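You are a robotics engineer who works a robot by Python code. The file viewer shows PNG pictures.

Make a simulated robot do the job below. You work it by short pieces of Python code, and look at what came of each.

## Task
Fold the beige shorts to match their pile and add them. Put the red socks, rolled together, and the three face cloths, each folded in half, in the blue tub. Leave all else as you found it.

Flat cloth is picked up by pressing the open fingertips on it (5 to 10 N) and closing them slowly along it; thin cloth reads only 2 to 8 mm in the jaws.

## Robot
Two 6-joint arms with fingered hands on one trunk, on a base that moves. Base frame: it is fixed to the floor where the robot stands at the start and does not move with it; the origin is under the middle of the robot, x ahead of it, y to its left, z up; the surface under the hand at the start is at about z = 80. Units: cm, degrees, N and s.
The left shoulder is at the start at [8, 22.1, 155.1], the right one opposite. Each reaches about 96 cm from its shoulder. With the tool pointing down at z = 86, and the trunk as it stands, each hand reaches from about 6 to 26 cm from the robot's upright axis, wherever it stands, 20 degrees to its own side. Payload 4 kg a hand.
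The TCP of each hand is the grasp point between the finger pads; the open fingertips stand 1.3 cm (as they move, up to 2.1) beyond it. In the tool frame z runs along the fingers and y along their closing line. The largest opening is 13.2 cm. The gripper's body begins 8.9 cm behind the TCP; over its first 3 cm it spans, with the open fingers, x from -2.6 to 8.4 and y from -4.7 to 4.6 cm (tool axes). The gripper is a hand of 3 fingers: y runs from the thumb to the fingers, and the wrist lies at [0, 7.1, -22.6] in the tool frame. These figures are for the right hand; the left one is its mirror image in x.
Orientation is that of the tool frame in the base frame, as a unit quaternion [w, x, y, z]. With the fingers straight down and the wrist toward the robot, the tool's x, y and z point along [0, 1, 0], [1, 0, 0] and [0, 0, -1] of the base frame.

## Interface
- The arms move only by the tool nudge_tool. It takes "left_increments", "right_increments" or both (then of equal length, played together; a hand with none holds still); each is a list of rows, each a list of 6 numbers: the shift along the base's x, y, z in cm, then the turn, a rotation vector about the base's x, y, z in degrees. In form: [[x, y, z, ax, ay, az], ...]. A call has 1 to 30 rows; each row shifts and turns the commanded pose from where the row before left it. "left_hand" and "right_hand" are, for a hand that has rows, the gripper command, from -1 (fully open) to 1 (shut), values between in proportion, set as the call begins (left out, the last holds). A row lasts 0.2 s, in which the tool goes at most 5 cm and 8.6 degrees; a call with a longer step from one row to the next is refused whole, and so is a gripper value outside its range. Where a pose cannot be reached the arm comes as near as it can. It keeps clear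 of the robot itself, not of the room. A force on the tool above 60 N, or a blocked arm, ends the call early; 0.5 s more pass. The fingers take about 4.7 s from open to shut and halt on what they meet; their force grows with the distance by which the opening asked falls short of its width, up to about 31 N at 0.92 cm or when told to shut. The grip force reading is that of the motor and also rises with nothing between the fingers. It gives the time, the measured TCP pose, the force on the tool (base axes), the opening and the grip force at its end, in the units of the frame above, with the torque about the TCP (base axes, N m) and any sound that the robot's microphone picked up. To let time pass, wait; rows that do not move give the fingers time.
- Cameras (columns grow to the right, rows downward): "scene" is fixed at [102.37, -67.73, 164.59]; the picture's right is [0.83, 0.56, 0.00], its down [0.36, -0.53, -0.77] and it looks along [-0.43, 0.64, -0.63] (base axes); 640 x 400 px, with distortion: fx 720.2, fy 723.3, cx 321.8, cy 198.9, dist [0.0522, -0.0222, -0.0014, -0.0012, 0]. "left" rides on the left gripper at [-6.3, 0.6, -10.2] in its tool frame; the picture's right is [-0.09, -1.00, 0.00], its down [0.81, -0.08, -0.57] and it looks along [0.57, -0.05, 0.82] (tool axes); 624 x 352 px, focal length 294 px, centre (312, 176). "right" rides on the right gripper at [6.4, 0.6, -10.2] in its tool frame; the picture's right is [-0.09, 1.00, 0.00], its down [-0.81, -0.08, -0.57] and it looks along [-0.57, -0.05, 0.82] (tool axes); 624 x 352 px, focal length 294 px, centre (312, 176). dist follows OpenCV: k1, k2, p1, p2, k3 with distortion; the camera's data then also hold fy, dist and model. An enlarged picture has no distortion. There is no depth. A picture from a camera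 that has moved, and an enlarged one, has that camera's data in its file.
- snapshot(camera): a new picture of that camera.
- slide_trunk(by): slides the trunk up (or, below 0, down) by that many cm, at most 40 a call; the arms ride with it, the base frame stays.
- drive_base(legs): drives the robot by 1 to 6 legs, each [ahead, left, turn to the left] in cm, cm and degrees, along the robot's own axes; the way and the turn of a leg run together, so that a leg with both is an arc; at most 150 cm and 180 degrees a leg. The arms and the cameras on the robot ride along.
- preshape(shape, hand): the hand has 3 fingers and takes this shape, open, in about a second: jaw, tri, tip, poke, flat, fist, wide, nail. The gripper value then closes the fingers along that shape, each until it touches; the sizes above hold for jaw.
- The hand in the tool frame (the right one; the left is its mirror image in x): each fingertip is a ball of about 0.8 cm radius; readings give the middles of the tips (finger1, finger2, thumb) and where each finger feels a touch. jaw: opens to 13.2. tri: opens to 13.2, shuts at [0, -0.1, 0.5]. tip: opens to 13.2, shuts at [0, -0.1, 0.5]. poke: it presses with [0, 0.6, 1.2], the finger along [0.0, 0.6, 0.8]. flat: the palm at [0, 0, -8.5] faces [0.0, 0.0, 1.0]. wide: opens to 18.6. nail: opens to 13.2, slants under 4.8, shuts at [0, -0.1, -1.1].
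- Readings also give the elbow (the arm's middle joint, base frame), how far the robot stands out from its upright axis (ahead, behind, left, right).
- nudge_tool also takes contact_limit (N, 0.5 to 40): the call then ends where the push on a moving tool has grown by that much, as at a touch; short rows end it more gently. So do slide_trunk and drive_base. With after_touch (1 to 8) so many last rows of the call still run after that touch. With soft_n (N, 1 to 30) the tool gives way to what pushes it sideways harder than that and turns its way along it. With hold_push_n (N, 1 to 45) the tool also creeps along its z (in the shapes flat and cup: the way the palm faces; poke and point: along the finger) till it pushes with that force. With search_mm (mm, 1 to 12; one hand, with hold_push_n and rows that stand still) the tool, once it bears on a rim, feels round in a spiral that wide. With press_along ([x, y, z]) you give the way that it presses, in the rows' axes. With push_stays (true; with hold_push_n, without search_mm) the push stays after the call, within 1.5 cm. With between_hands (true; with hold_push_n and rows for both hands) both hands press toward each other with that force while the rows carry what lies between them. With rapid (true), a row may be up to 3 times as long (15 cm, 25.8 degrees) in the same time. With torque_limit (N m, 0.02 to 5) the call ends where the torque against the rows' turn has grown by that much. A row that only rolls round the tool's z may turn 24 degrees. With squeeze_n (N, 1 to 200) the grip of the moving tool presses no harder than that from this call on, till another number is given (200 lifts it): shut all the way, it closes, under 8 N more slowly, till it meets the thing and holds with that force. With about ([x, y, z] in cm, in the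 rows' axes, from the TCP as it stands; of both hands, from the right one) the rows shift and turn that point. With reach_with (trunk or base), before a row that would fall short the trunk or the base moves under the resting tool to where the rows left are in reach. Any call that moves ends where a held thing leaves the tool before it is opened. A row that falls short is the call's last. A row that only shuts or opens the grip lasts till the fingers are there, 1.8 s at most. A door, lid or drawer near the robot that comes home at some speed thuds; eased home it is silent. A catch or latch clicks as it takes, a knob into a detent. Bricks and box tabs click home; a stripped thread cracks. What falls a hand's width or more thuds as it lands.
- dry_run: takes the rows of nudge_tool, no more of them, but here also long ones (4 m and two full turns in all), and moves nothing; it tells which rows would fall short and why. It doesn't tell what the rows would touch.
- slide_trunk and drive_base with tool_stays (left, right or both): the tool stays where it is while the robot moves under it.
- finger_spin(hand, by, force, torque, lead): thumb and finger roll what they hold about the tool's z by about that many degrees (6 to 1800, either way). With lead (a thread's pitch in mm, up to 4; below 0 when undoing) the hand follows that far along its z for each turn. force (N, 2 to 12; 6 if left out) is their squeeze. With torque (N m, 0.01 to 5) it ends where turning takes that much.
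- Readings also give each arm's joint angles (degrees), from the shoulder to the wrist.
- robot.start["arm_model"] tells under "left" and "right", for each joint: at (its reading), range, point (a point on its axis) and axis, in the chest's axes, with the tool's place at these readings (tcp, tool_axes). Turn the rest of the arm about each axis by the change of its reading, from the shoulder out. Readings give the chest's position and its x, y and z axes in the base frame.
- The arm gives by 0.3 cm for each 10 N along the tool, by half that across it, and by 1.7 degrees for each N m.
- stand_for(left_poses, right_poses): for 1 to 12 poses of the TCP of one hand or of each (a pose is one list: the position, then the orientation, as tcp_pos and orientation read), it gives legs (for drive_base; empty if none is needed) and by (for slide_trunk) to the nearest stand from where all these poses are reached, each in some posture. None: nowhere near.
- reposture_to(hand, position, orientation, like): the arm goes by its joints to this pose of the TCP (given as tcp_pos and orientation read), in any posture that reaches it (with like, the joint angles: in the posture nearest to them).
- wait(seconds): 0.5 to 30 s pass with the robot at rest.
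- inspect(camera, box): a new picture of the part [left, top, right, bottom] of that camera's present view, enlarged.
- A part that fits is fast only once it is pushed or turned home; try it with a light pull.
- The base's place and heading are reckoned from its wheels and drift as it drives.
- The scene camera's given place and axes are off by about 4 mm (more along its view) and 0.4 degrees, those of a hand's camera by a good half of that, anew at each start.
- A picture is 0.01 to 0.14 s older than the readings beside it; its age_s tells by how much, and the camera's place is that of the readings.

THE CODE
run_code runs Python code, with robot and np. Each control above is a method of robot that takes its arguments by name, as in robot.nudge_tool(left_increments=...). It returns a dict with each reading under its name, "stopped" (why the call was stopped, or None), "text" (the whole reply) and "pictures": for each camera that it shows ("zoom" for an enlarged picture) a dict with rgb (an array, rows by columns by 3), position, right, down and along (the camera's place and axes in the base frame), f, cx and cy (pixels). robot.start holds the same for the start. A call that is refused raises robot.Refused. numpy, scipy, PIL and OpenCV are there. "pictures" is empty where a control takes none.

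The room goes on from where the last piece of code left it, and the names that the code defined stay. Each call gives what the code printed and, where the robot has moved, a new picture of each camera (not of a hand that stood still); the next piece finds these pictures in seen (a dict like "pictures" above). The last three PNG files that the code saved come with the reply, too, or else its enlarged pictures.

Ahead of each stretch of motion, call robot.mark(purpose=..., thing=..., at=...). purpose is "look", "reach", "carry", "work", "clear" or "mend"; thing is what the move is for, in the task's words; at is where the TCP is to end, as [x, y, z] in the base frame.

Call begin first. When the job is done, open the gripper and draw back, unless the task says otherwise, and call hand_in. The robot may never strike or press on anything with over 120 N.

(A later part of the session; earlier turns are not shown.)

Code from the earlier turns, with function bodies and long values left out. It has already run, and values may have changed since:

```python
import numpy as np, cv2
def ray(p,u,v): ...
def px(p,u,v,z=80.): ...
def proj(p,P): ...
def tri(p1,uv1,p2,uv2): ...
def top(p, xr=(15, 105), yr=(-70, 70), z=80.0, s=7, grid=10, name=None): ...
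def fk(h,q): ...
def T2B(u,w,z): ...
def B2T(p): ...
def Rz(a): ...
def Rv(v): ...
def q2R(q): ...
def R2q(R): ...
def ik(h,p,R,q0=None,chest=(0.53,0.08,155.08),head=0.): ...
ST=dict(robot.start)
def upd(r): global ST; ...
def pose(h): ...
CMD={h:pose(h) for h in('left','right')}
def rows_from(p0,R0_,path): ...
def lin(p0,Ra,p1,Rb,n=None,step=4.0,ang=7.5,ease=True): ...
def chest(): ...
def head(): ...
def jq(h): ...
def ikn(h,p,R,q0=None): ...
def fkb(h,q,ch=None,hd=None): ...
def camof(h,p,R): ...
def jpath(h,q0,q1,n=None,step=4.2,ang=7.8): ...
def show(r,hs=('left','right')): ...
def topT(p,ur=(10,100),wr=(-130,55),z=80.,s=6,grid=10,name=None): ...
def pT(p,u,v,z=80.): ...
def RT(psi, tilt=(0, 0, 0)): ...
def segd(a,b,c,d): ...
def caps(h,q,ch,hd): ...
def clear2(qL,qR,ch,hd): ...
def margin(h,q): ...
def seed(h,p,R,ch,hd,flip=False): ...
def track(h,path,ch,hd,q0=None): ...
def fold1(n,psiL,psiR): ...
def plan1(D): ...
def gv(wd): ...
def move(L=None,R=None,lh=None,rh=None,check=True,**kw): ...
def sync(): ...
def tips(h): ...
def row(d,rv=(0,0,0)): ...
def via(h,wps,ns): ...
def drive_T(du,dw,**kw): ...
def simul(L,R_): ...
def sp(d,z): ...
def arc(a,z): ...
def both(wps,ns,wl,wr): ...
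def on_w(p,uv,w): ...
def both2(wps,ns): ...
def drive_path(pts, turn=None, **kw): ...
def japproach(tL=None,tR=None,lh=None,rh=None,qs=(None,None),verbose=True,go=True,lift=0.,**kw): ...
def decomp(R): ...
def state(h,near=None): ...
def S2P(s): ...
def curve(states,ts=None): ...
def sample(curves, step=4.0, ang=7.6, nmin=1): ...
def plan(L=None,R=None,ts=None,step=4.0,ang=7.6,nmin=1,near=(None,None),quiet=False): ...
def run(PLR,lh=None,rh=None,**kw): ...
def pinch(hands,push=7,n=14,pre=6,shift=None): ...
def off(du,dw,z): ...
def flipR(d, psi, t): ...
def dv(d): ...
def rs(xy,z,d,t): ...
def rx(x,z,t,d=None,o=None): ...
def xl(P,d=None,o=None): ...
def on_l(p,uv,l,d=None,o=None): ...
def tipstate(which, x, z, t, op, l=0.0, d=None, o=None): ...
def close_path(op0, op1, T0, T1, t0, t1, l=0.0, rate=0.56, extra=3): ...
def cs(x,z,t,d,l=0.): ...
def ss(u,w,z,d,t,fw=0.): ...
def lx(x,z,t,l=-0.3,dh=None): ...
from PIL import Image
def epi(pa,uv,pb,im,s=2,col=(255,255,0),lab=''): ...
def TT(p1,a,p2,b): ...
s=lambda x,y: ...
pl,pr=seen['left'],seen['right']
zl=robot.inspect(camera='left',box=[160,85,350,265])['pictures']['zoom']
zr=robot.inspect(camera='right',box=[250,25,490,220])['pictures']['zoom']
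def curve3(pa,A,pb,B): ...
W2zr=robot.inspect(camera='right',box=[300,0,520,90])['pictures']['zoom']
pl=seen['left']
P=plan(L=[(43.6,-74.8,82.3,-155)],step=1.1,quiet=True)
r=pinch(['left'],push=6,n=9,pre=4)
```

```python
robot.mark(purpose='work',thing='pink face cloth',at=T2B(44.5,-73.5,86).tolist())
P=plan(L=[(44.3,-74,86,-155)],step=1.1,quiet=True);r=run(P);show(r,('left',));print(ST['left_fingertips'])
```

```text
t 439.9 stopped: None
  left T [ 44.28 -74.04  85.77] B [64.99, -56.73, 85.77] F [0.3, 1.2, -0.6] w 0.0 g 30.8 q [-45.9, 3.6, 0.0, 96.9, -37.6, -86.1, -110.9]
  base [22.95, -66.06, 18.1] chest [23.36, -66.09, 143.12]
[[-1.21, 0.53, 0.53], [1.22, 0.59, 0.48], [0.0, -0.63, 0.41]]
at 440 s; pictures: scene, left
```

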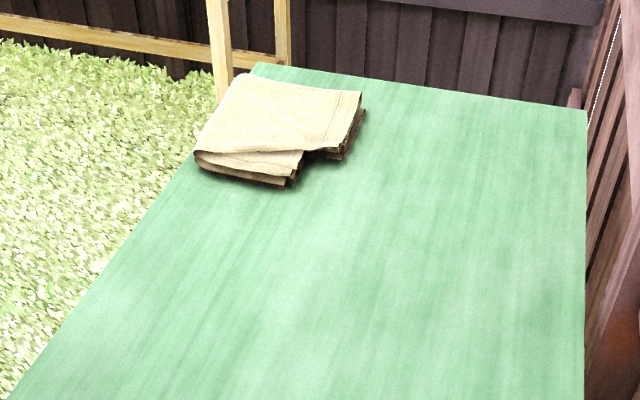

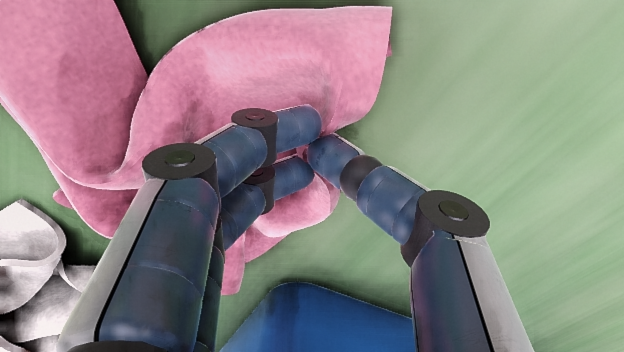

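```python
z=robot.inspect(camera='left',box=[230,0,450,220])['pictures']['zoom']
Image.fromarray(z['rgb']).resize((1248,704),Image.LANCZOS).save('a.png')
z=robot.inspect(camera='right',box=[330,130,520,300])['pictures']['zoom']
Image.fromarray(z['rgb']).save('b.png')
```

```text
at 440 s; pictures: a.png, b.png
```

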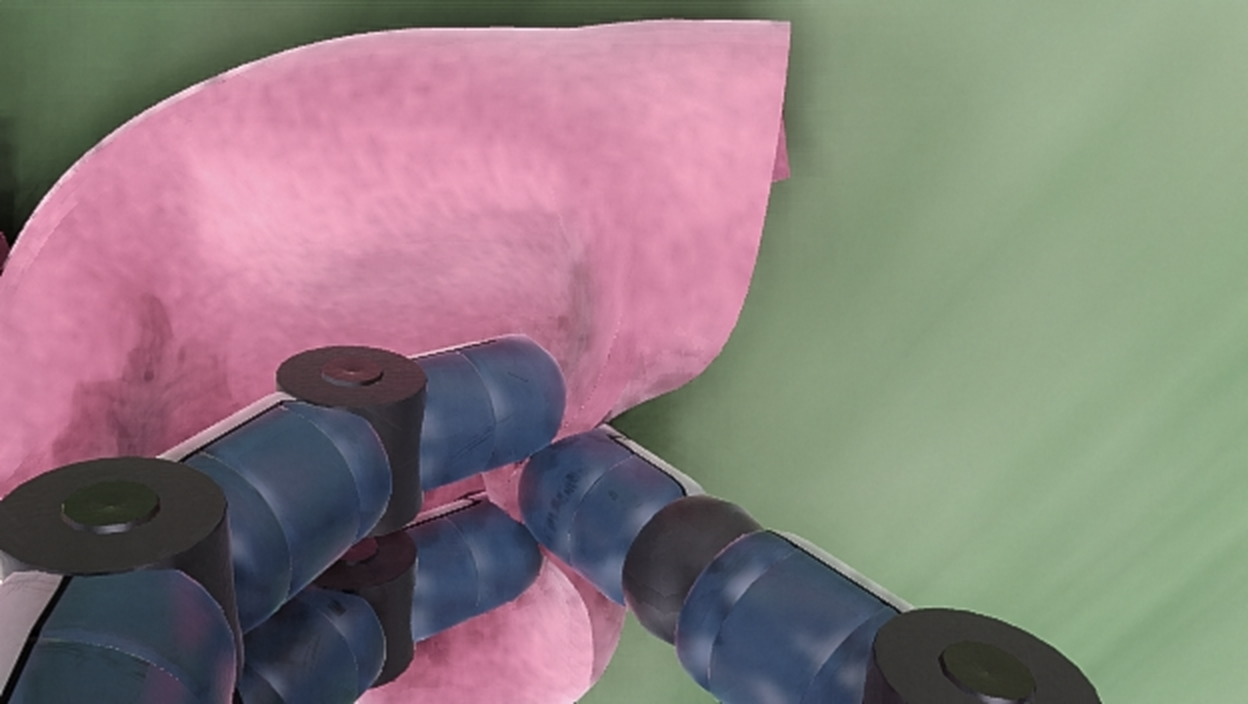

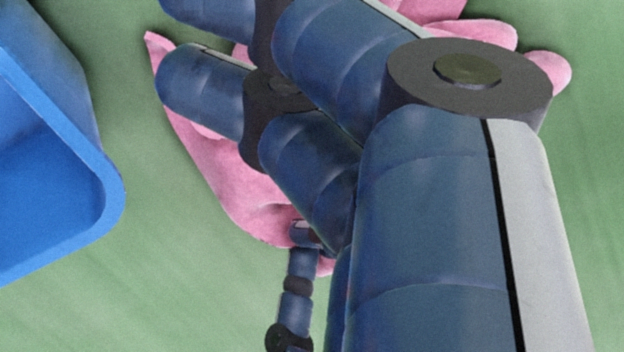

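```python
P=plan(L=[(45.5,-72,93,-157),(51,-62,96,-160),(57,-51,95,-160)],R=[(43.5,-99,100,152),(48,-91,100,158),(54,-81,99,165)],step=2.2)
robot.mark(purpose='work',thing='pink face cloth',at=T2B(57,-51,95).tolist())
r=run(P);show(r)
```

```text
left rows 15 err 0.0 at 1 margin 17 end [-7.0, 8.0, 0.0, 107.0, -18.0, -79.0, -155.0] elbow zmin 106 wrist zmin 110 maxdq 4.0
right rows 15 err 0.0 at 4 margin 7 end [-19.0, 8.0, 0.0, 114.0, -21.0, -88.0, -152.0] elbow zmin 105 wrist zmin 122 maxdq 3.0
clr [10, 10, 10, 10, 10, 11, 11, 12, 12, 13, 13, 13, 14, 14, 14] 14
t 444.3 stopped: None
  left T [ 57.01 -50.92  94.98] B [69.95, -30.81, 94.98] F [0.3, 0.4, -0.1] w 0.0 g 31.3 q [-7.7, 7.2, 0.0, 108.3, -17.8, -79.4, -154.6]
  right T [ 54.01 -80.9   98.97] B [76.37, -60.25, 98.97] F [-0.1, 0.1, -0.2] w 3.6 g 0.1 q [-19.2, 7.3, 0.0, 115.2, -21.5, -87.6, -151.4]
  base [22.95, -66.06, 18.1] chest [23.44, -65.95, 143.12]
at 444 s; pictures: scene, right, left
```

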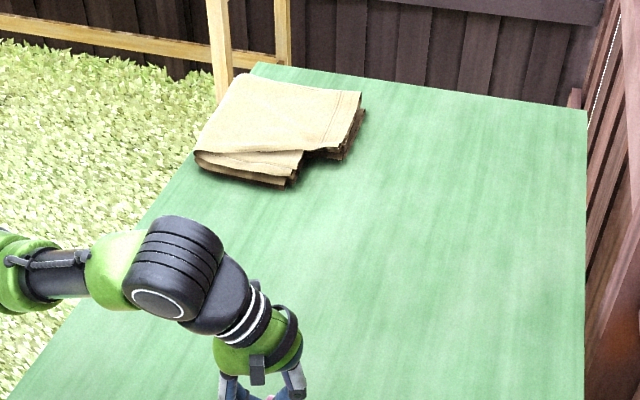

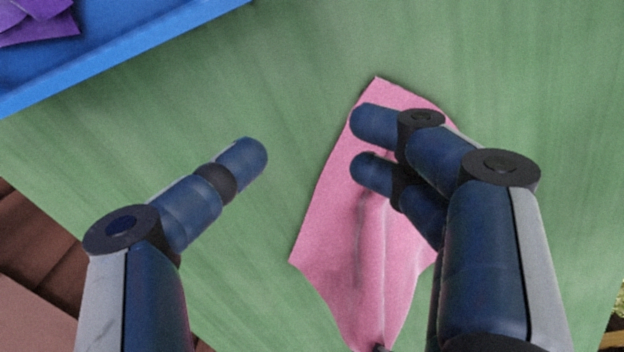

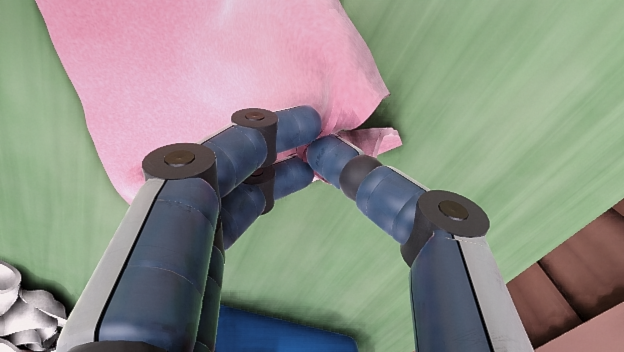

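```python
pl,pr=seen['left'],seen['right']
zl=robot.inspect(camera='left',box=[250,0,450,200])['pictures']['zoom']
zr=robot.inspect(camera='right',box=[270,60,480,352])['pictures']['zoom']
Image.fromarray(zl['rgb']).resize((1248,704),Image.LANCZOS).save('a.png')
Image.fromarray(zr['rgb']).resize((1248,704),Image.LANCZOS).save('b.png')
ims=[topT(p,(28,72),(-82,-36),80.6,s=12,grid=5) for p in (pl,pr)]
Image.fromarray(np.hstack(ims)).save('c.png')
print(TT(pl,(402,143),pr,(289,262)),TT(pl,(397,129),pr,(289,262)),pT(pr,289,262,80.6),pT(pr,377,75,80.6))
```

```text
(array([ 68.1, -53.8,  79.9]), np.float64(0.07)) (array([ 67.9, -53.2,  79.1]), np.float64(1.28)) [ 67.8 -54.6  80.6] [ 49.  -77.   80.6]
at 444 s; pictures: a.png, b.png, c.png
```

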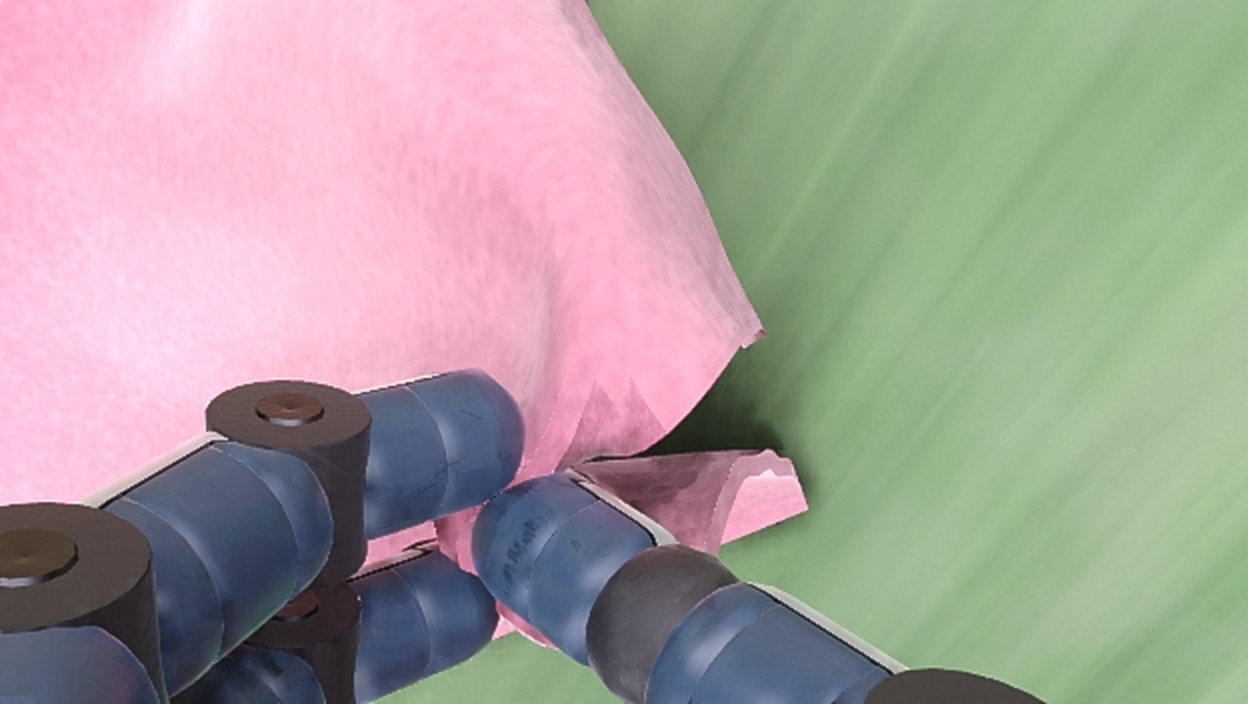

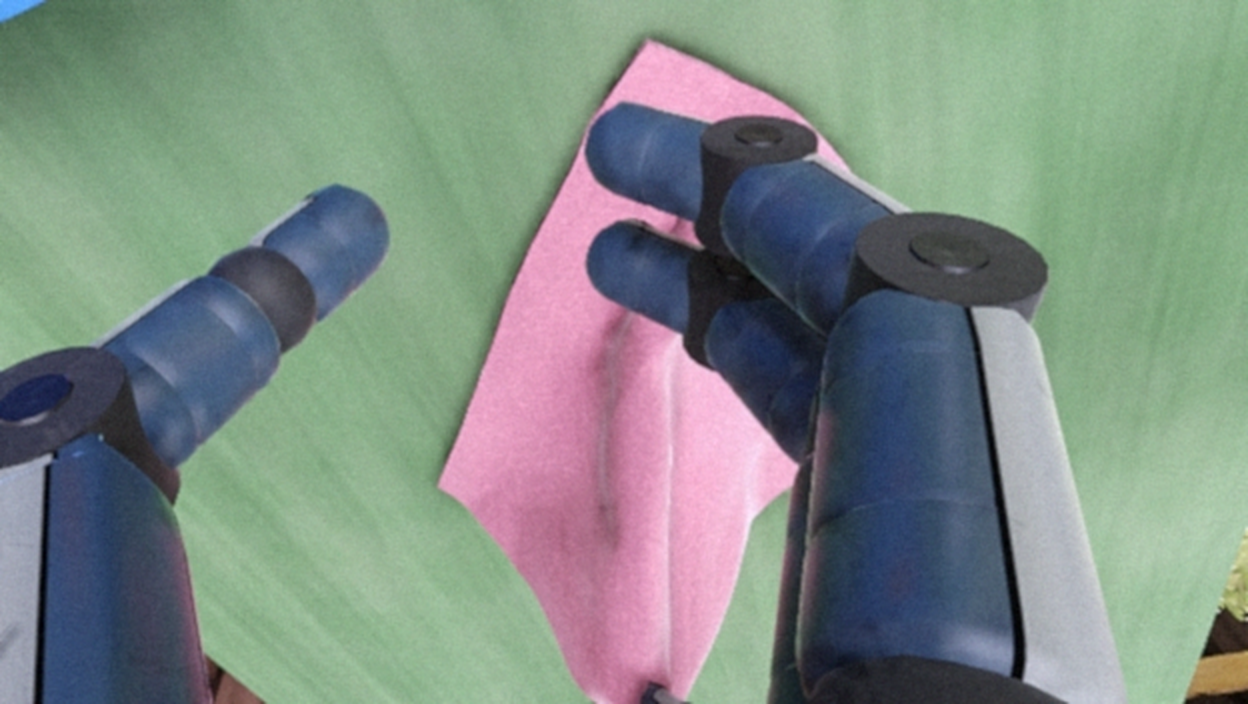

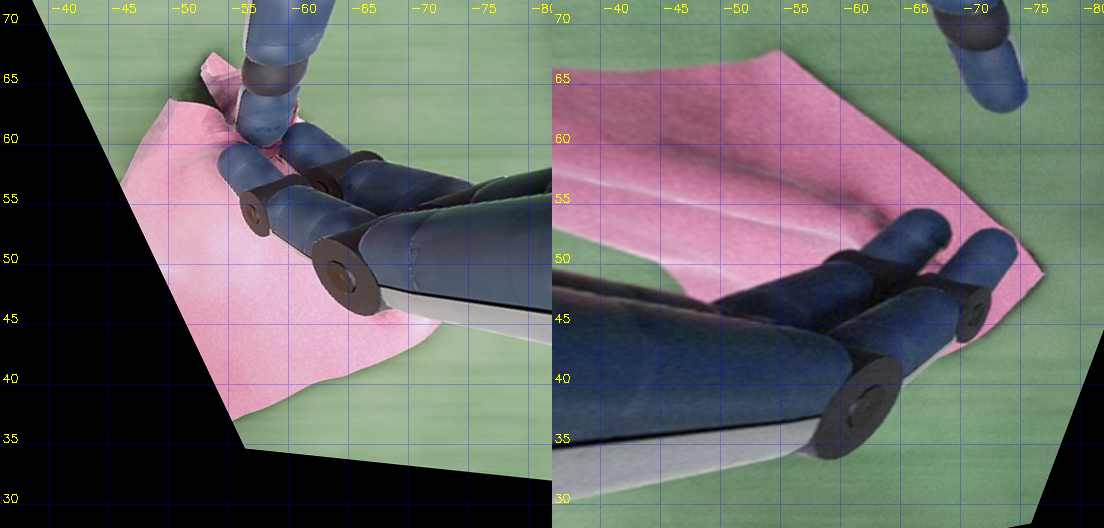

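```python
P=plan(L=[(55,-46,89,-158),(53,-43,84.5,-156)],R=[(52,-78,94,172),(50,-75,89,178)],step=2.2)
robot.mark(purpose='work',thing='pink face cloth',at=T2B(53,-43,84.5).tolist())
r=run(P,rh=gv(3.3))
robot.mark(purpose='reach',thing='pink face cloth',at=T2B(37,-53,88).tolist())
r=move([CMD['left']]*3,None,lh=gv(3.3))
P=plan(L=[(52,-43,89,-156),(44,-47,92,-155),(38,-51,89,-153)],step=2.6)
r=run(P);show(r)
```

```text
left rows 7 err 0.0 at 6 margin 15 end [3.0, -2.0, 0.0, 100.0, -15.0, -62.0, -156.0] elbow zmin 106 wrist zmin 107 maxdq 3.0
right rows 7 err 0.0 at 5 margin 20 end [-27.0, -0.0, 0.0, 106.0, -19.0, -71.0, -150.0] elbow zmin 106 wrist zmin 112 maxdq 3.0
clr [15, 16, 16, 17, 17, 17, 17] 17
left rows 9 err 0.0 at 2 margin 13 end [-16.0, -23.0, 0.0, 126.0, -27.0, -74.0, -137.0] elbow zmin 105 wrist zmin 109 maxdq 6.0
clr [17, 17, 16, 15, 14, 13, 12, 12, 11] 11
t 450.7 stopped: None
  left T [ 38.01 -50.97  89.05] B [51.9, -36.73, 89.05] F [-0.2, 1.1, 0.2] w 3.33 g 0.0 q [-16.1, -23.1, 0.0, 127.0, -27.2, -74.1, -136.3]
  right T [ 50.01 -75.06  89.05] B [70.76, -55.93, 89.05] F [-0.1, 0.0, 0.1] w 3.4 g 0.1 q [-27.4, -0.3, 0.0, 106.7, -19.4, -71.4, -150.6]
  base [22.95, -66.06, 18.1] chest [23.27, -65.97, 143.13]
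at 451 s; pictures: scene, right, left
```

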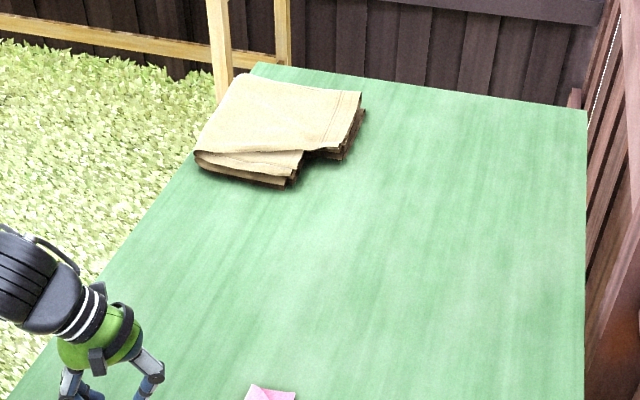

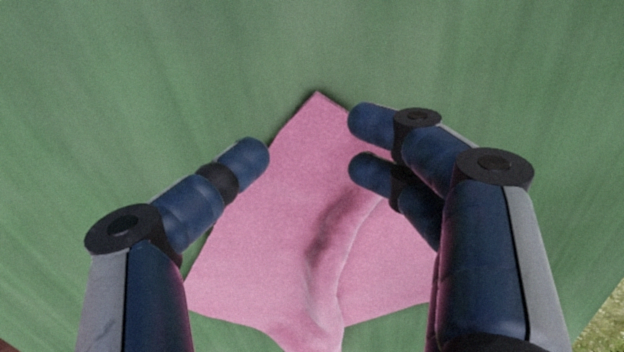

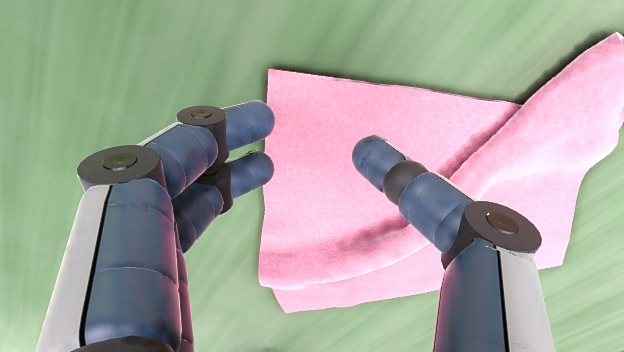

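```python
pl,pr=seen['left'],seen['right']
ims=[topT(p,(28,72),(-82,-34),80.5,s=12,grid=5) for p in (pl,pr)]
Image.fromarray(np.hstack(ims)).save('a.png')
print('P3',pT(pl,268,69,80.5),'near edge',pT(pl,266,130,80.5),pT(pl,263,210,80.5),'side',pT(pl,350,80,80.5))
print('P2',pT(pr,317,91,80.5),'near edge',pT(pr,350,113,80.5),'side',pT(pr,280,132,80.5),pT(pr,250,175,80.5))
```

```text
P3 [ 35.  -51.3  80.5] near edge [ 36.8 -55.1  80.5] [ 40.  -61.9  80.5] side [ 39.7 -49.2  80.5]
P2 [ 49.7 -75.   80.5] near edge [ 47.7 -73.2  80.5] side [ 52.7 -72.4  80.5] [ 55.7 -69.1  80.5]
at 451 s; pictures: a.png
```

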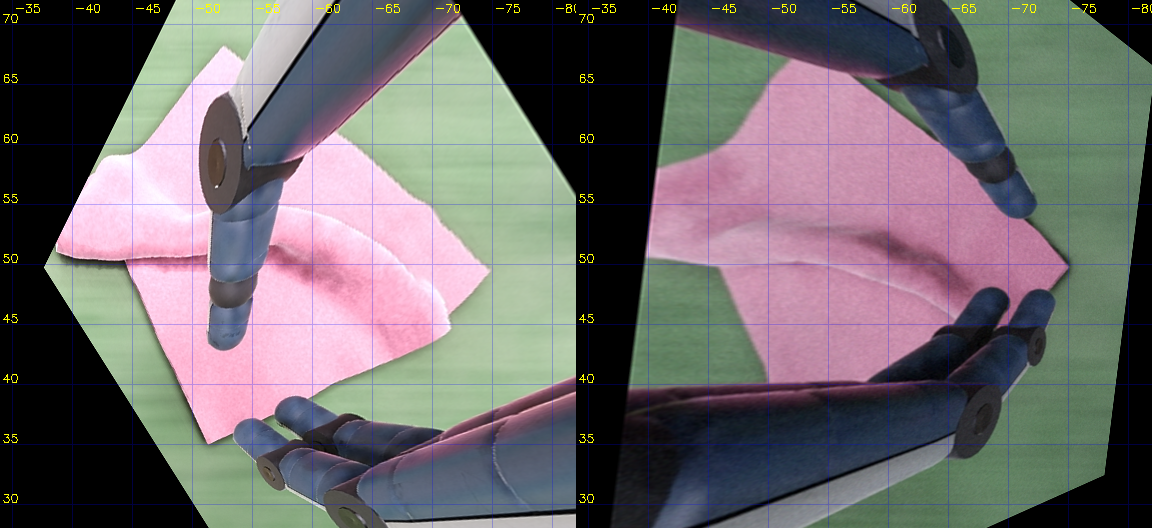

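```python
P=plan(L=[(38.3,-52.1,85,-155),(38.3,-52.2,82.2,-155)],R=[(49.8,-72.2,85,181),(49.8,-71.8,82.2,182)],step=1.6)
robot.mark(purpose='reach',thing='pink face cloth',at=T2B(38.3,-52.2,81.7).tolist())
r=run(P,lh=gv(3.1),rh=gv(3.1))
r=pinch(['left','right'],push=7,n=10,pre=5);show(r);print(ST['left_fingertips'],ST['right_fingertips'])
```

```text
left rows 5 err 0.0 at 0 margin 23 end [-18.0, -22.0, 0.0, 115.0, -29.0, -64.0, -131.0] elbow zmin 107 wrist zmin 105 maxdq 3.0
right rows 5 err 0.0 at 4 margin 22 end [-31.0, 1.0, 0.0, 93.0, -21.0, -60.0, -146.0] elbow zmin 106 wrist zmin 105 maxdq 3.0
clr [10, 9, 8, 8, 8] 8
pressed at {'left': 81.67, 'right': 81.68} [[-0.2, 1.6, 7.3], [0.0, -0.8, 8.8]]
t 459.3 stopped: None
  left T [ 38.31 -52.21  81.63] B [52.57, -37.82, 81.63] F [0.4, 0.7, 6.9] w 0.12 g 30.9 q [-18.4, -22.6, 0.0, 114.1, -29.9, -63.4, -129.6]
  right T [ 49.75 -71.77  81.14] B [69.49, -52.89, 81.14] F [-0.1, -0.8, 6.5] w 0.0 g 30.7 q [-31.2, 0.6, 0.0, 92.4, -21.7, -58.6, -144.9]
  base [22.95, -66.06, 18.1] chest [23.19, -66.02, 143.13]
[[-1.18, 0.6, 0.44], [1.25, 0.34, 0.42], [-0.05, -1.12, 0.47]] [[1.15, -0.74, 0.05], [-1.19, -0.52, -0.02], [-0.09, 0.84, -0.15]]
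at 459 s; pictures: scene, right, left
```

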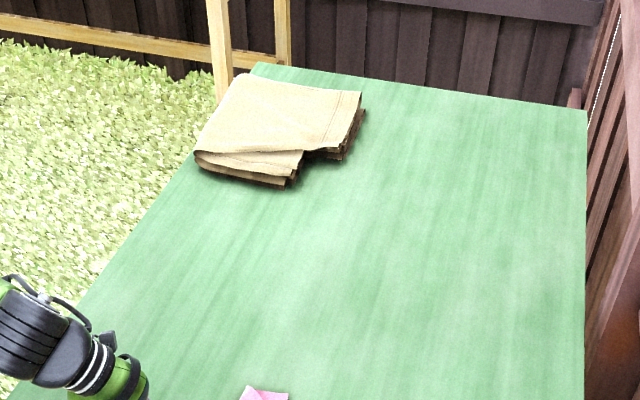

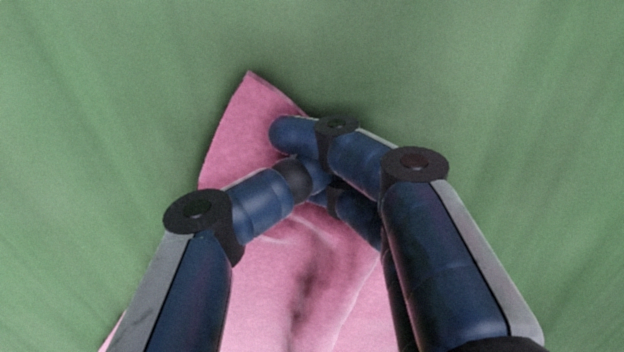

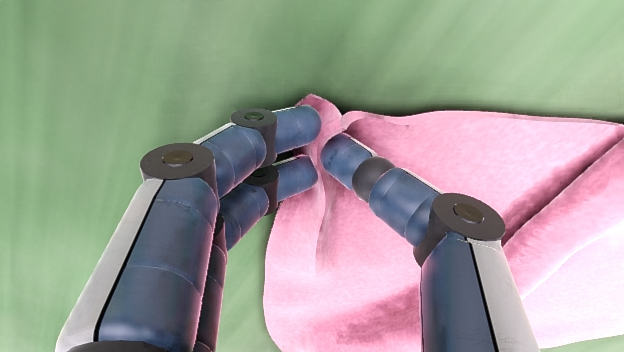

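```python
robot.mark(purpose='mend',thing='pink face cloth',at=T2B(51,-71.8,84).tolist())
P=plan(R=[(50.3,-71.8,84,182)],nmin=9,quiet=True)
r=move(None,[(T2B(49.8,-71.8,82.3),RT(182))]+[(T2B(50+0.1*k,-71.8,82.6+0.2*k),RT(182)) for k in range(8)],rh=gv(3.6));show(r)
```

```text
t 461.5 stopped: None
  left T [ 38.34 -52.2   81.62] B [52.59, -37.8, 81.62] F [-0.3, 0.7, 7.4] w 0.12 g 31.0 q [-18.4, -22.6, 0.0, 114.1, -29.9, -63.5, -129.7]
  right T [ 50.75 -71.87  83.69] B [70.47, -52.67, 83.69] F [-0.2, 0.0, 0.3] w 3.7 g 0.1 q [-30.3, 1.8, 0.0, 95.4, -20.2, -62.3, -147.6]
  base [22.95, -66.06, 18.1] chest [23.25, -65.99, 143.13]
at 462 s; pictures: scene, right
```

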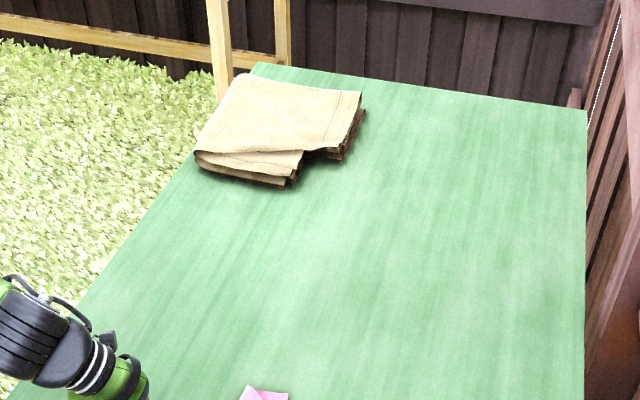

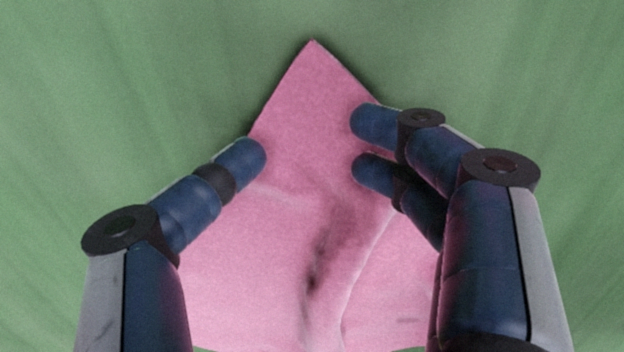

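```python
pr=seen['right']
print('P2',pT(pr,312,39,80.5),'near',pT(pr,345,67,80.5),pT(pr,378,102,80.5),'side',pT(pr,280,85,80.5),pT(pr,248,135,80.5))
print([B2T(t).round(2).tolist() for t in tips('right')])
```

```text
P2 [ 50.6 -75.9  80.5] near [ 49.2 -74.6  80.5] [ 47.6 -72.9  80.5] side [ 52.2 -74.   80.5] [ 54.1 -71.6  80.5]
[[48.19, -73.18, 83.13], [48.13, -70.68, 83.22], [53.42, -71.81, 83.27]]
at 462 s; pictures: none, as the robot has not moved
```

```python
P=plan(R=[(50.2,-72.8,82.2,197,-0.9,2.9)],step=0.8,ang=4)
r=run(P,rh=gv(3.2));print([B2T(t).round(2).tolist() for t in tips('right')])
r=pinch(['right'],push=7,n=10,pre=4);show(r);print(ST['right_fingertips'])
```

```text
right rows 4 err 0.0 at 1 margin 3 end [-26.0, 2.0, 0.0, 93.0, -7.0, -59.0, -169.0] elbow zmin 106 wrist zmin 105 maxdq 5.0
clr [9, 10, 11, 11] 11
[[48.29, -74.63, 81.9], [47.53, -72.24, 81.83], [52.59, -72.02, 81.62]]
pressed at {'right': 81.71} [[0.1, -0.4, 6.2]]
t 469.4 stopped: None
  left T [ 38.33 -52.21  81.63] B [52.59, -37.81, 81.63] F [0.5, 1.1, 7.1] w 0.12 g 30.9 q [-18.4, -22.5, 0.0, 114.1, -29.9, -63.4, -129.7]
  right T [ 50.23 -72.7   81.62] B [70.24, -53.62, 81.62] F [0.0, 0.0, 6.7] w 0.0 g 30.7 q [-26.8, 1.4, 0.0, 92.9, -7.1, -57.7, -168.3]
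  base [22.95, -66.06, 18.1] chest [23.2, -66.01, 143.13]
[[1.1, 0.08, 0.53], [-1.29, -0.31, 0.23], [0.02, -0.22, -0.09]]
at 470 s; pictures: scene, right
```

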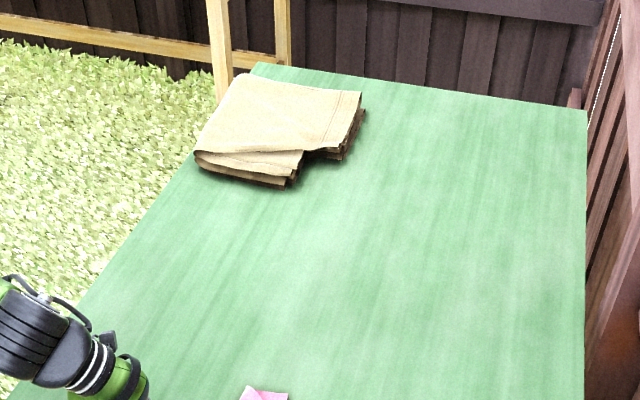

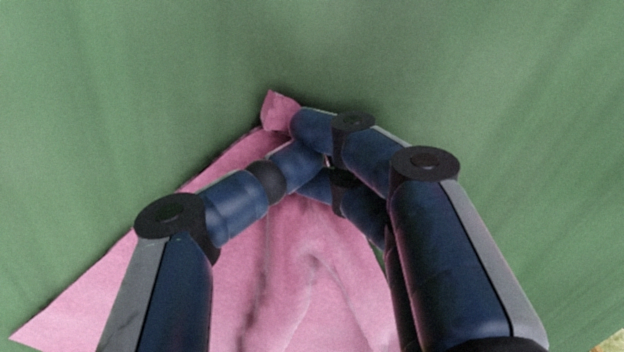

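```python
z=robot.inspect(camera='right',box=[220,70,420,230])['pictures']['zoom']
Image.fromarray(z['rgb']).resize((1248,704),Image.LANCZOS).save('a.png')
z=robot.inspect(camera='left',box=[200,240,420,352])['pictures']['zoom']
Image.fromarray(z['rgb']).resize((1248,704),Image.LANCZOS).save('b.png')
print(r['text'])
```

```text
time_s: 469.4
left_tcp_pos: [52.59, -37.81, 81.63]
left_orientation: [-0.002, 0.917, -0.398, 0.001]
left_contact_force: [0.5, 1.1, 7.1]
left_mean force: [0.7, 0.79, 6.95]
left_wrist_torque: [-0.09, 0.07, -0.01]
left_gripper_width: 0.12
left_grip_force: 30.9
left_shape: jaw
left_fingertips: [[-1.18, 0.6, 0.44], [1.17, 0.37, 0.51], [0.04, -1.14, 0.31]]
left_joint angles: [-18.4, -22.5, 0.0, 114.1, -29.9, -63.4, -129.7]
left_elbow: [13.0, -42.5, 107.1]
right_tcp_pos: [70.24, -53.62, 81.62]
right_orientation: [0.022, 0.886, -0.462, -0.011]
right_contact_force: [0.0, 0.0, 6.7]
right_mean force: [-0.47, 0.11, 6.36]
right_wrist_torque: [0.04, -0.04, 0.02]
right_gripper_width: 0.0
right_grip_force: 30.7
right_shape: jaw
right_fingertips: [[1.1, 0.08, 0.53], [-1.29, -0.31, 0.23], [0.02, -0.22, -0.09]]
right_joint angles: [-26.8, 1.4, 0.0, 92.9, -7.1, -57.7, -168.3]
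right_elbow: [40.9, -81.3, 105.7]
right joints allow a turn about the tool's z of: [110.0, 0.0]
trunk travel left (down, up): [-68.4, 15.6]
robot x, y, heading: [22.95, -66.06, 18.1]
stands out: [54.0, 29.0, 32.0, 32.0]
chest position: [23.2, -66.01, 143.13]
chest axes: [[0.9509, 0.3096, -0.0004], [-0.3096, 0.9509, -0.0003], [0.0003, 0.0004, 1.0]]
at 470 s; pictures: a.png, b.png
```

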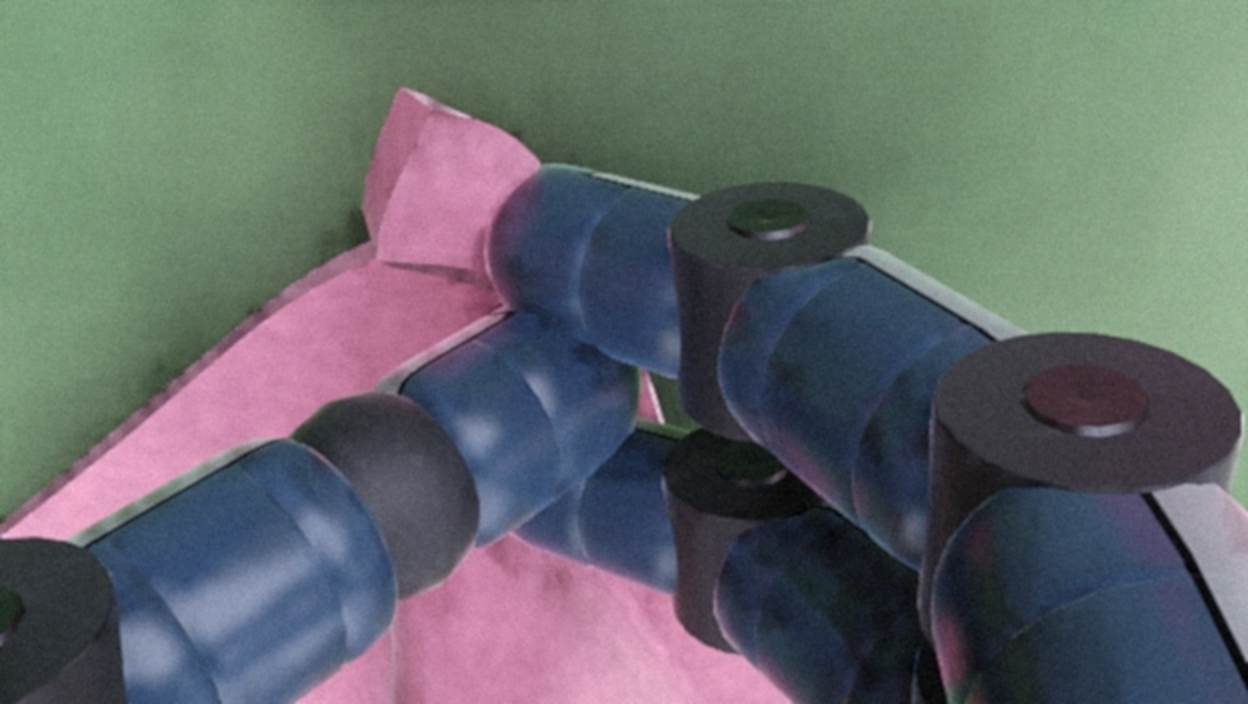

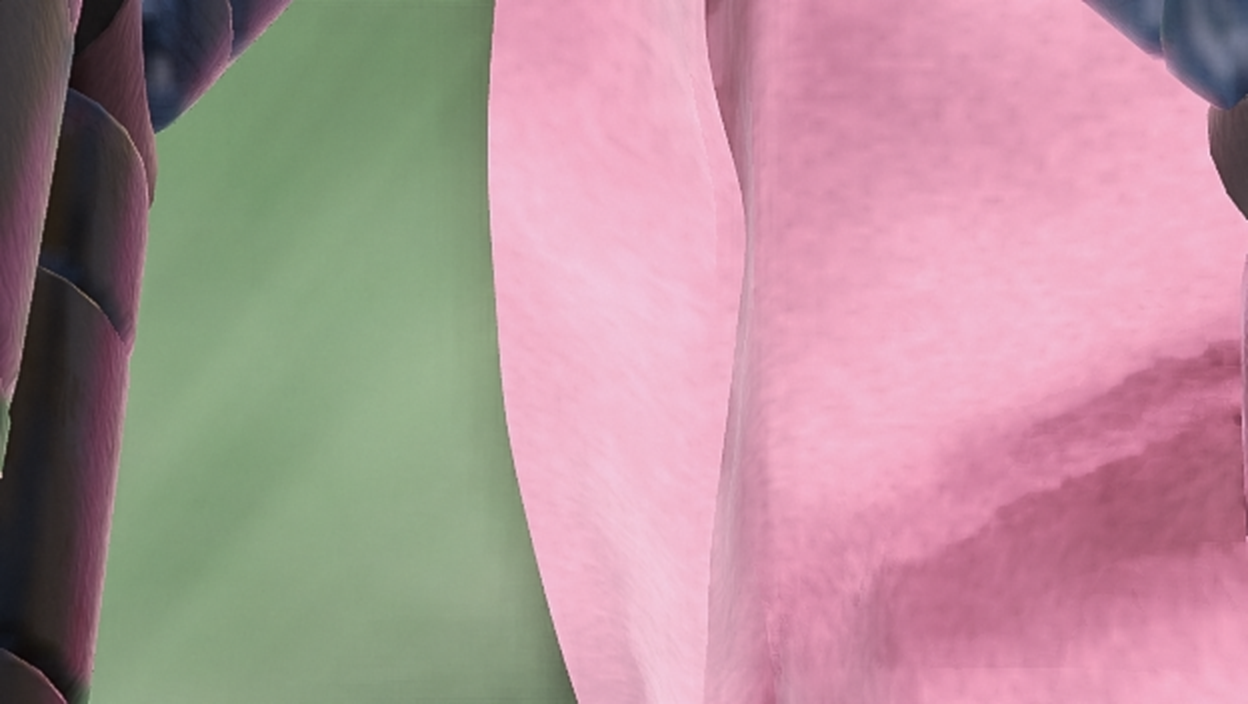

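```python
robot.mark(purpose='mend',thing='pink face cloth',at=T2B(50,-70,87).tolist())
r=move(None,[(T2B(50.2,-72.7,82.4),RT(196))]+[(T2B(50.2,-72.7,82.8+0.3*k),RT(194-1.5*k)) for k in range(5)],rh=gv(3.4))
P=plan(L=[(39.5,-51,87,-155),(46,-46,90,-158),(52,-43.5,90,-160)],R=[(50,-72.5,86,185),(50,-72,87,180),(50,-71,87,177)],step=1.8)
r=run(P);show(r)
```

```text
left rows 12 err 0.0 at 8 margin 9 end [3.0, -2.0, 0.0, 110.0, -11.0, -70.0, -163.0] elbow zmin 105 wrist zmin 106 maxdq 4.0
right rows 12 err 0.0 at 1 margin 16 end [-33.0, 3.0, 0.0, 99.0, -23.0, -70.0, -143.0] elbow zmin 106 wrist zmin 107 maxdq 2.0
clr [10, 10, 10, 10, 10, 11, 11, 12, 12, 12, 13, 13] 13
t 474.5 stopped: None
  left T [ 51.9  -43.47  89.67] B [62.79, -25.31, 89.67] F [-0.4, 0.2, 0.2] w 0.12 g 31.0 q [3.1, -3.1, 0.0, 110.9, -11.6, -69.2, -162.7]
  right T [ 50.02 -70.91  87.03] B [69.48, -51.98, 87.03] F [-0.3, -0.3, 0.1] w 3.48 g 0.1 q [-32.8, 2.4, 0.0, 100.4, -23.4, -70.3, -142.6]
  base [22.95, -66.06, 18.1] chest [23.37, -65.92, 143.12]
at 475 s; pictures: scene, right, left
```

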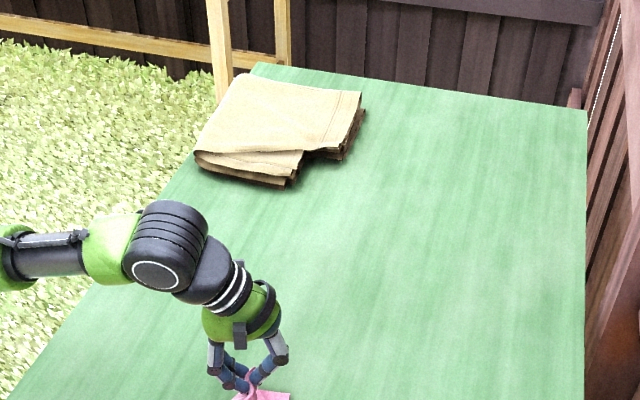

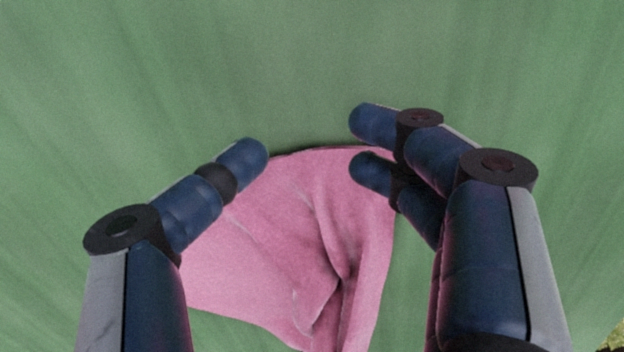

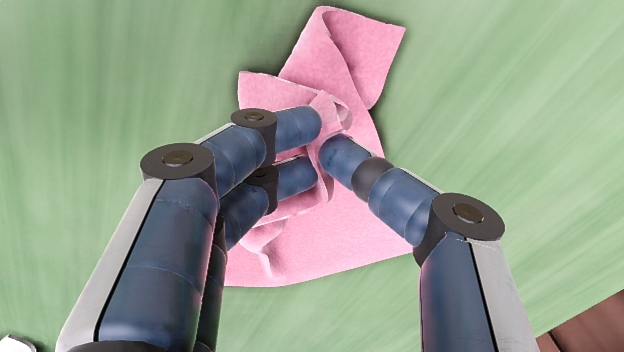

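```python
pr=seen['right']
z=robot.inspect(camera='right',box=[260,110,460,290])['pictures']['zoom']
Image.fromarray(z['rgb']).resize((1248,704),Image.LANCZOS).save('a.png')
Image.fromarray(topT(pr,(38,66),(-76,-46),80.5,s=20,grid=5)).save('b.png')
print('side',[pT(pr,*uv,80.5).tolist() for uv in [(275,157),(320,148),(360,145),(392,149)]],'near',[pT(pr,*uv,80.5).tolist() for uv in [(396,215),(392,250),(384,290)]])
```

```text
side [[53.1, -67.5, 80.5], [50.0, -67.7, 80.5], [47.4, -67.6, 80.5], [45.4, -66.9, 80.5]] near [[45.0, -61.0, 80.5], [45.3, -57.0, 80.5], [46.0, -51.3, 80.5]]
at 475 s; pictures: a.png, b.png
```

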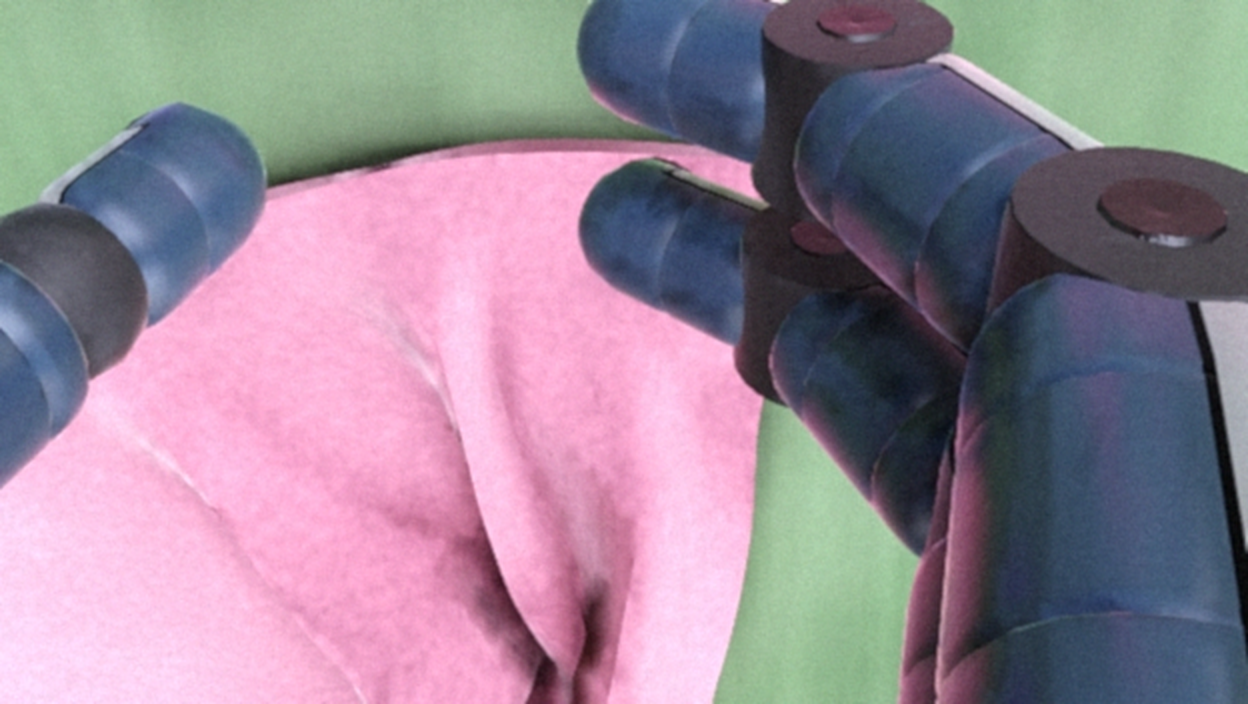

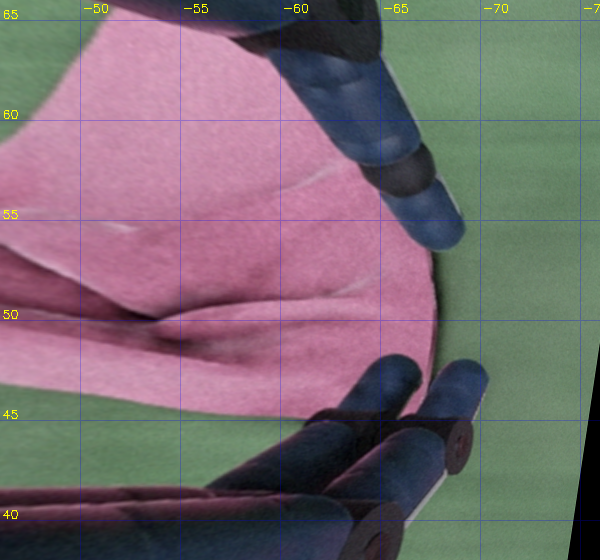

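```python
robot.mark(purpose='reach',thing='pink face cloth',at=T2B(47.4,-64.9,81.7).tolist())
P=plan(R=[(47.4,-65,83.2,177)],step=1.6)
r=run(P,rh=gv(3.3));show(r,('right',))
p=robot.snapshot(camera='right')['pictures']['right']
print([B2T(t).round(2).tolist() for t in tips('right')])
Image.fromarray(topT(p,(40,56),(-72,-56),80.5,s=35,grid=2)).save('b.png')
```

```text
right rows 5 err 0.0 at 4 margin 32 end [-42.0, 5.0, 0.0, 91.0, -29.0, -68.0, -131.0] elbow zmin 106 wrist zmin 106 maxdq 2.0
clr [11, 10, 9, 8, 7] 7
t 476.0 stopped: None
  right T [ 47.43 -65.    83.13] B [65.19, -47.16, 83.13] F [0.1, -0.4, 0.2] w 3.35 g 0.1 q [-41.8, 4.2, 0.0, 91.7, -29.3, -67.8, -130.7]
  base [22.95, -66.06, 18.1] chest [23.35, -65.88, 143.12]
[[44.93, -66.14, 82.63], [44.98, -63.63, 82.66], [49.92, -65.13, 82.74]]
at 476 s; pictures: scene, right, b.png
```

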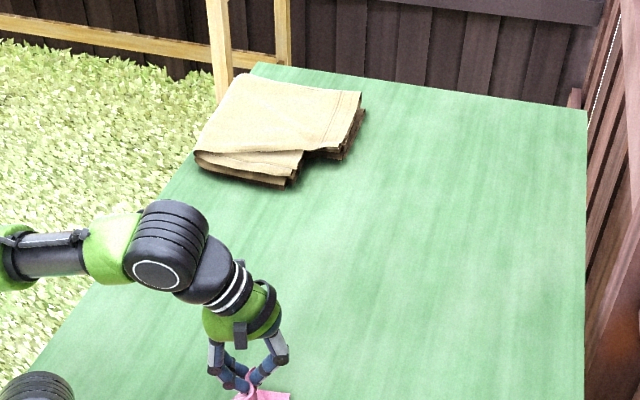

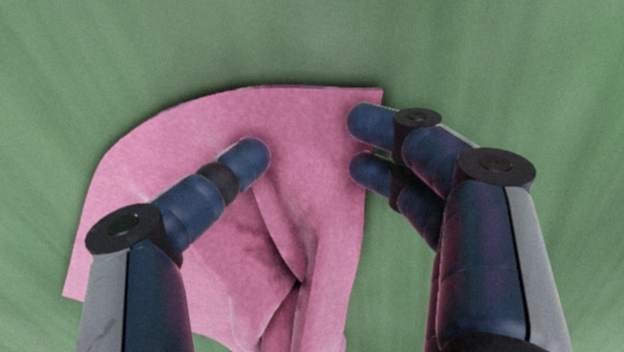

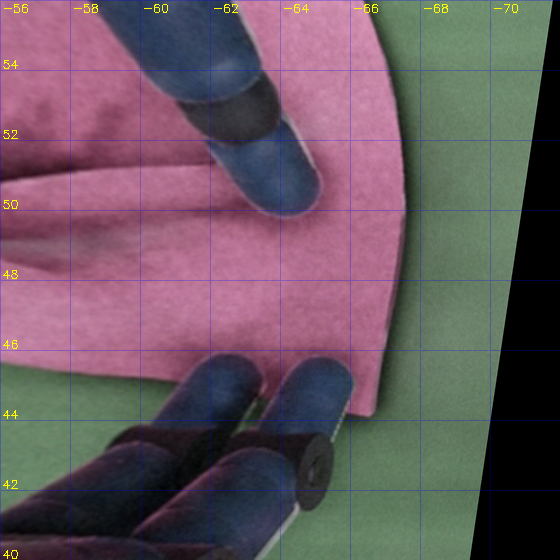

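```python
P=plan(R=[(47.1,-65,82.2,171)],step=0.8,ang=4,quiet=True)
r=run(P)
r=pinch(['right'],push=7,n=10,pre=4);show(r);print(ST['right_fingertips'])
```

```text
pressed at {'right': 81.66} [[-0.2, -1.6, 7.1]]
t 482.2 stopped: None
  left T [ 51.89 -43.45  89.69] B [62.78, -25.29, 89.69] F [-0.1, 0.7, 0.1] w 0.12 g 31.5 q [3.2, -3.0, 0.0, 110.7, -11.5, -69.3, -162.8]
  right T [ 47.18 -64.95  81.68] B [64.94, -47.19, 81.68] F [-0.1, 0.1, 7.2] w 0.0 g 31.3 q [-42.9, 5.0, 0.0, 88.2, -33.0, -69.2, -122.8]
  base [22.95, -66.06, 18.1] chest [23.29, -65.93, 143.12]
[[1.3, 0.48, 0.47], [-1.28, 0.54, 0.51], [0.01, -1.05, 0.38]]
at 482 s; pictures: scene, right
```

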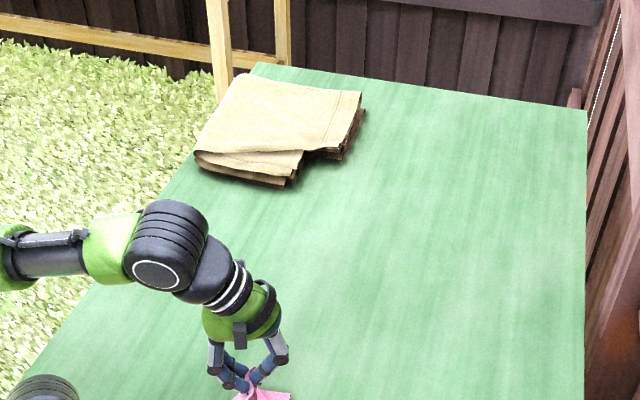

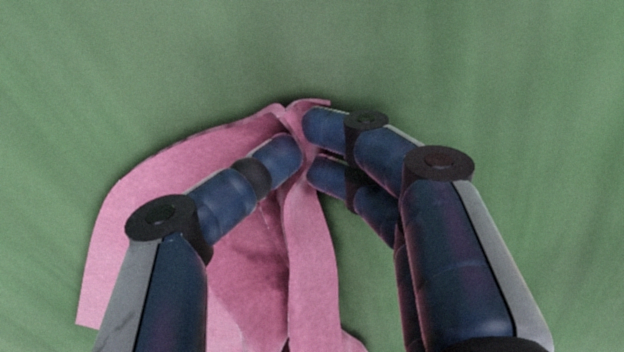

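```python
P=plan(L=[(52,-43.5,94,-160),(56,-46,107,-161),(61.5,-53,118.5,-164),(63,-69.6,119.5,-168)],
       R=[(49.5,-66.8,91,171),(56,-70.4,107,168),(61.5,-77.4,118.5,163),(63,-94,119.5,156)],step=3.0)
robot.mark(purpose='carry',thing='pink face cloth',at=T2B(68,-120,119.5).tolist())
r=run(P);show(r)
r=drive_T(5,-26);show(r);print(B2T(chest()))
```

```text
left rows 20 err 0.0 at 5 margin 5 end [-26.0, 42.0, 0.0, 99.0, -24.0, -106.0, -156.0] elbow zmin 106 wrist zmin 113 maxdq 4.0
right rows 20 err 0.0 at 14 margin 5 end [-1.0, 37.0, 0.0, 110.0, -17.0, -109.0, -166.0] elbow zmin 106 wrist zmin 107 maxdq 4.0
clr [7, 7, 8, 8, 8, 8, 8, 9, 9, 9, 9, 9, 9, 8, 8, 8, 8, 8, 8, 8] 8
t 487.5 stopped: None
  left T [ 63.06 -69.77 119.49] B [81.53, -46.87, 119.49] F [0.1, 0.1, -0.9] w 0.1 g 31.0 q [-26.8, 41.6, 0.0, 100.6, -25.1, -107.3, -156.3]
  right T [ 62.96 -94.23 119.13] B [89.0, -70.16, 119.13] F [-0.3, 0.8, -0.1] w 0.0 g 31.4 q [-1.0, 35.8, 0.0, 112.1, -16.8, -109.6, -166.0]
  base [22.95, -66.06, 18.1] chest [23.64, -66.04, 143.12]
t 490.0 stopped: None
  left T [ 68.22 -95.22 119.49] B [94.31, -69.48, 119.49] F [0.4, 0.7, 0.0] w 0.1 g 31.3 q [-26.8, 41.6, 0.0, 100.6, -25.1, -107.4, -156.3]
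  right T [  68.11 -119.6   119.09] B [101.74, -92.7, 119.09] F [-0.4, 0.7, -0.5] w 0.0 g 30.9 q [-1.0, 35.8, 0.0, 112.1, -16.9, -109.6, -165.9]
  base [36.05, -88.54, 18.0] chest [36.43, -88.62, 143.12]
[  7.26190285 -95.54011758 143.12      ]
at 490 s; pictures: scene, right, left
```

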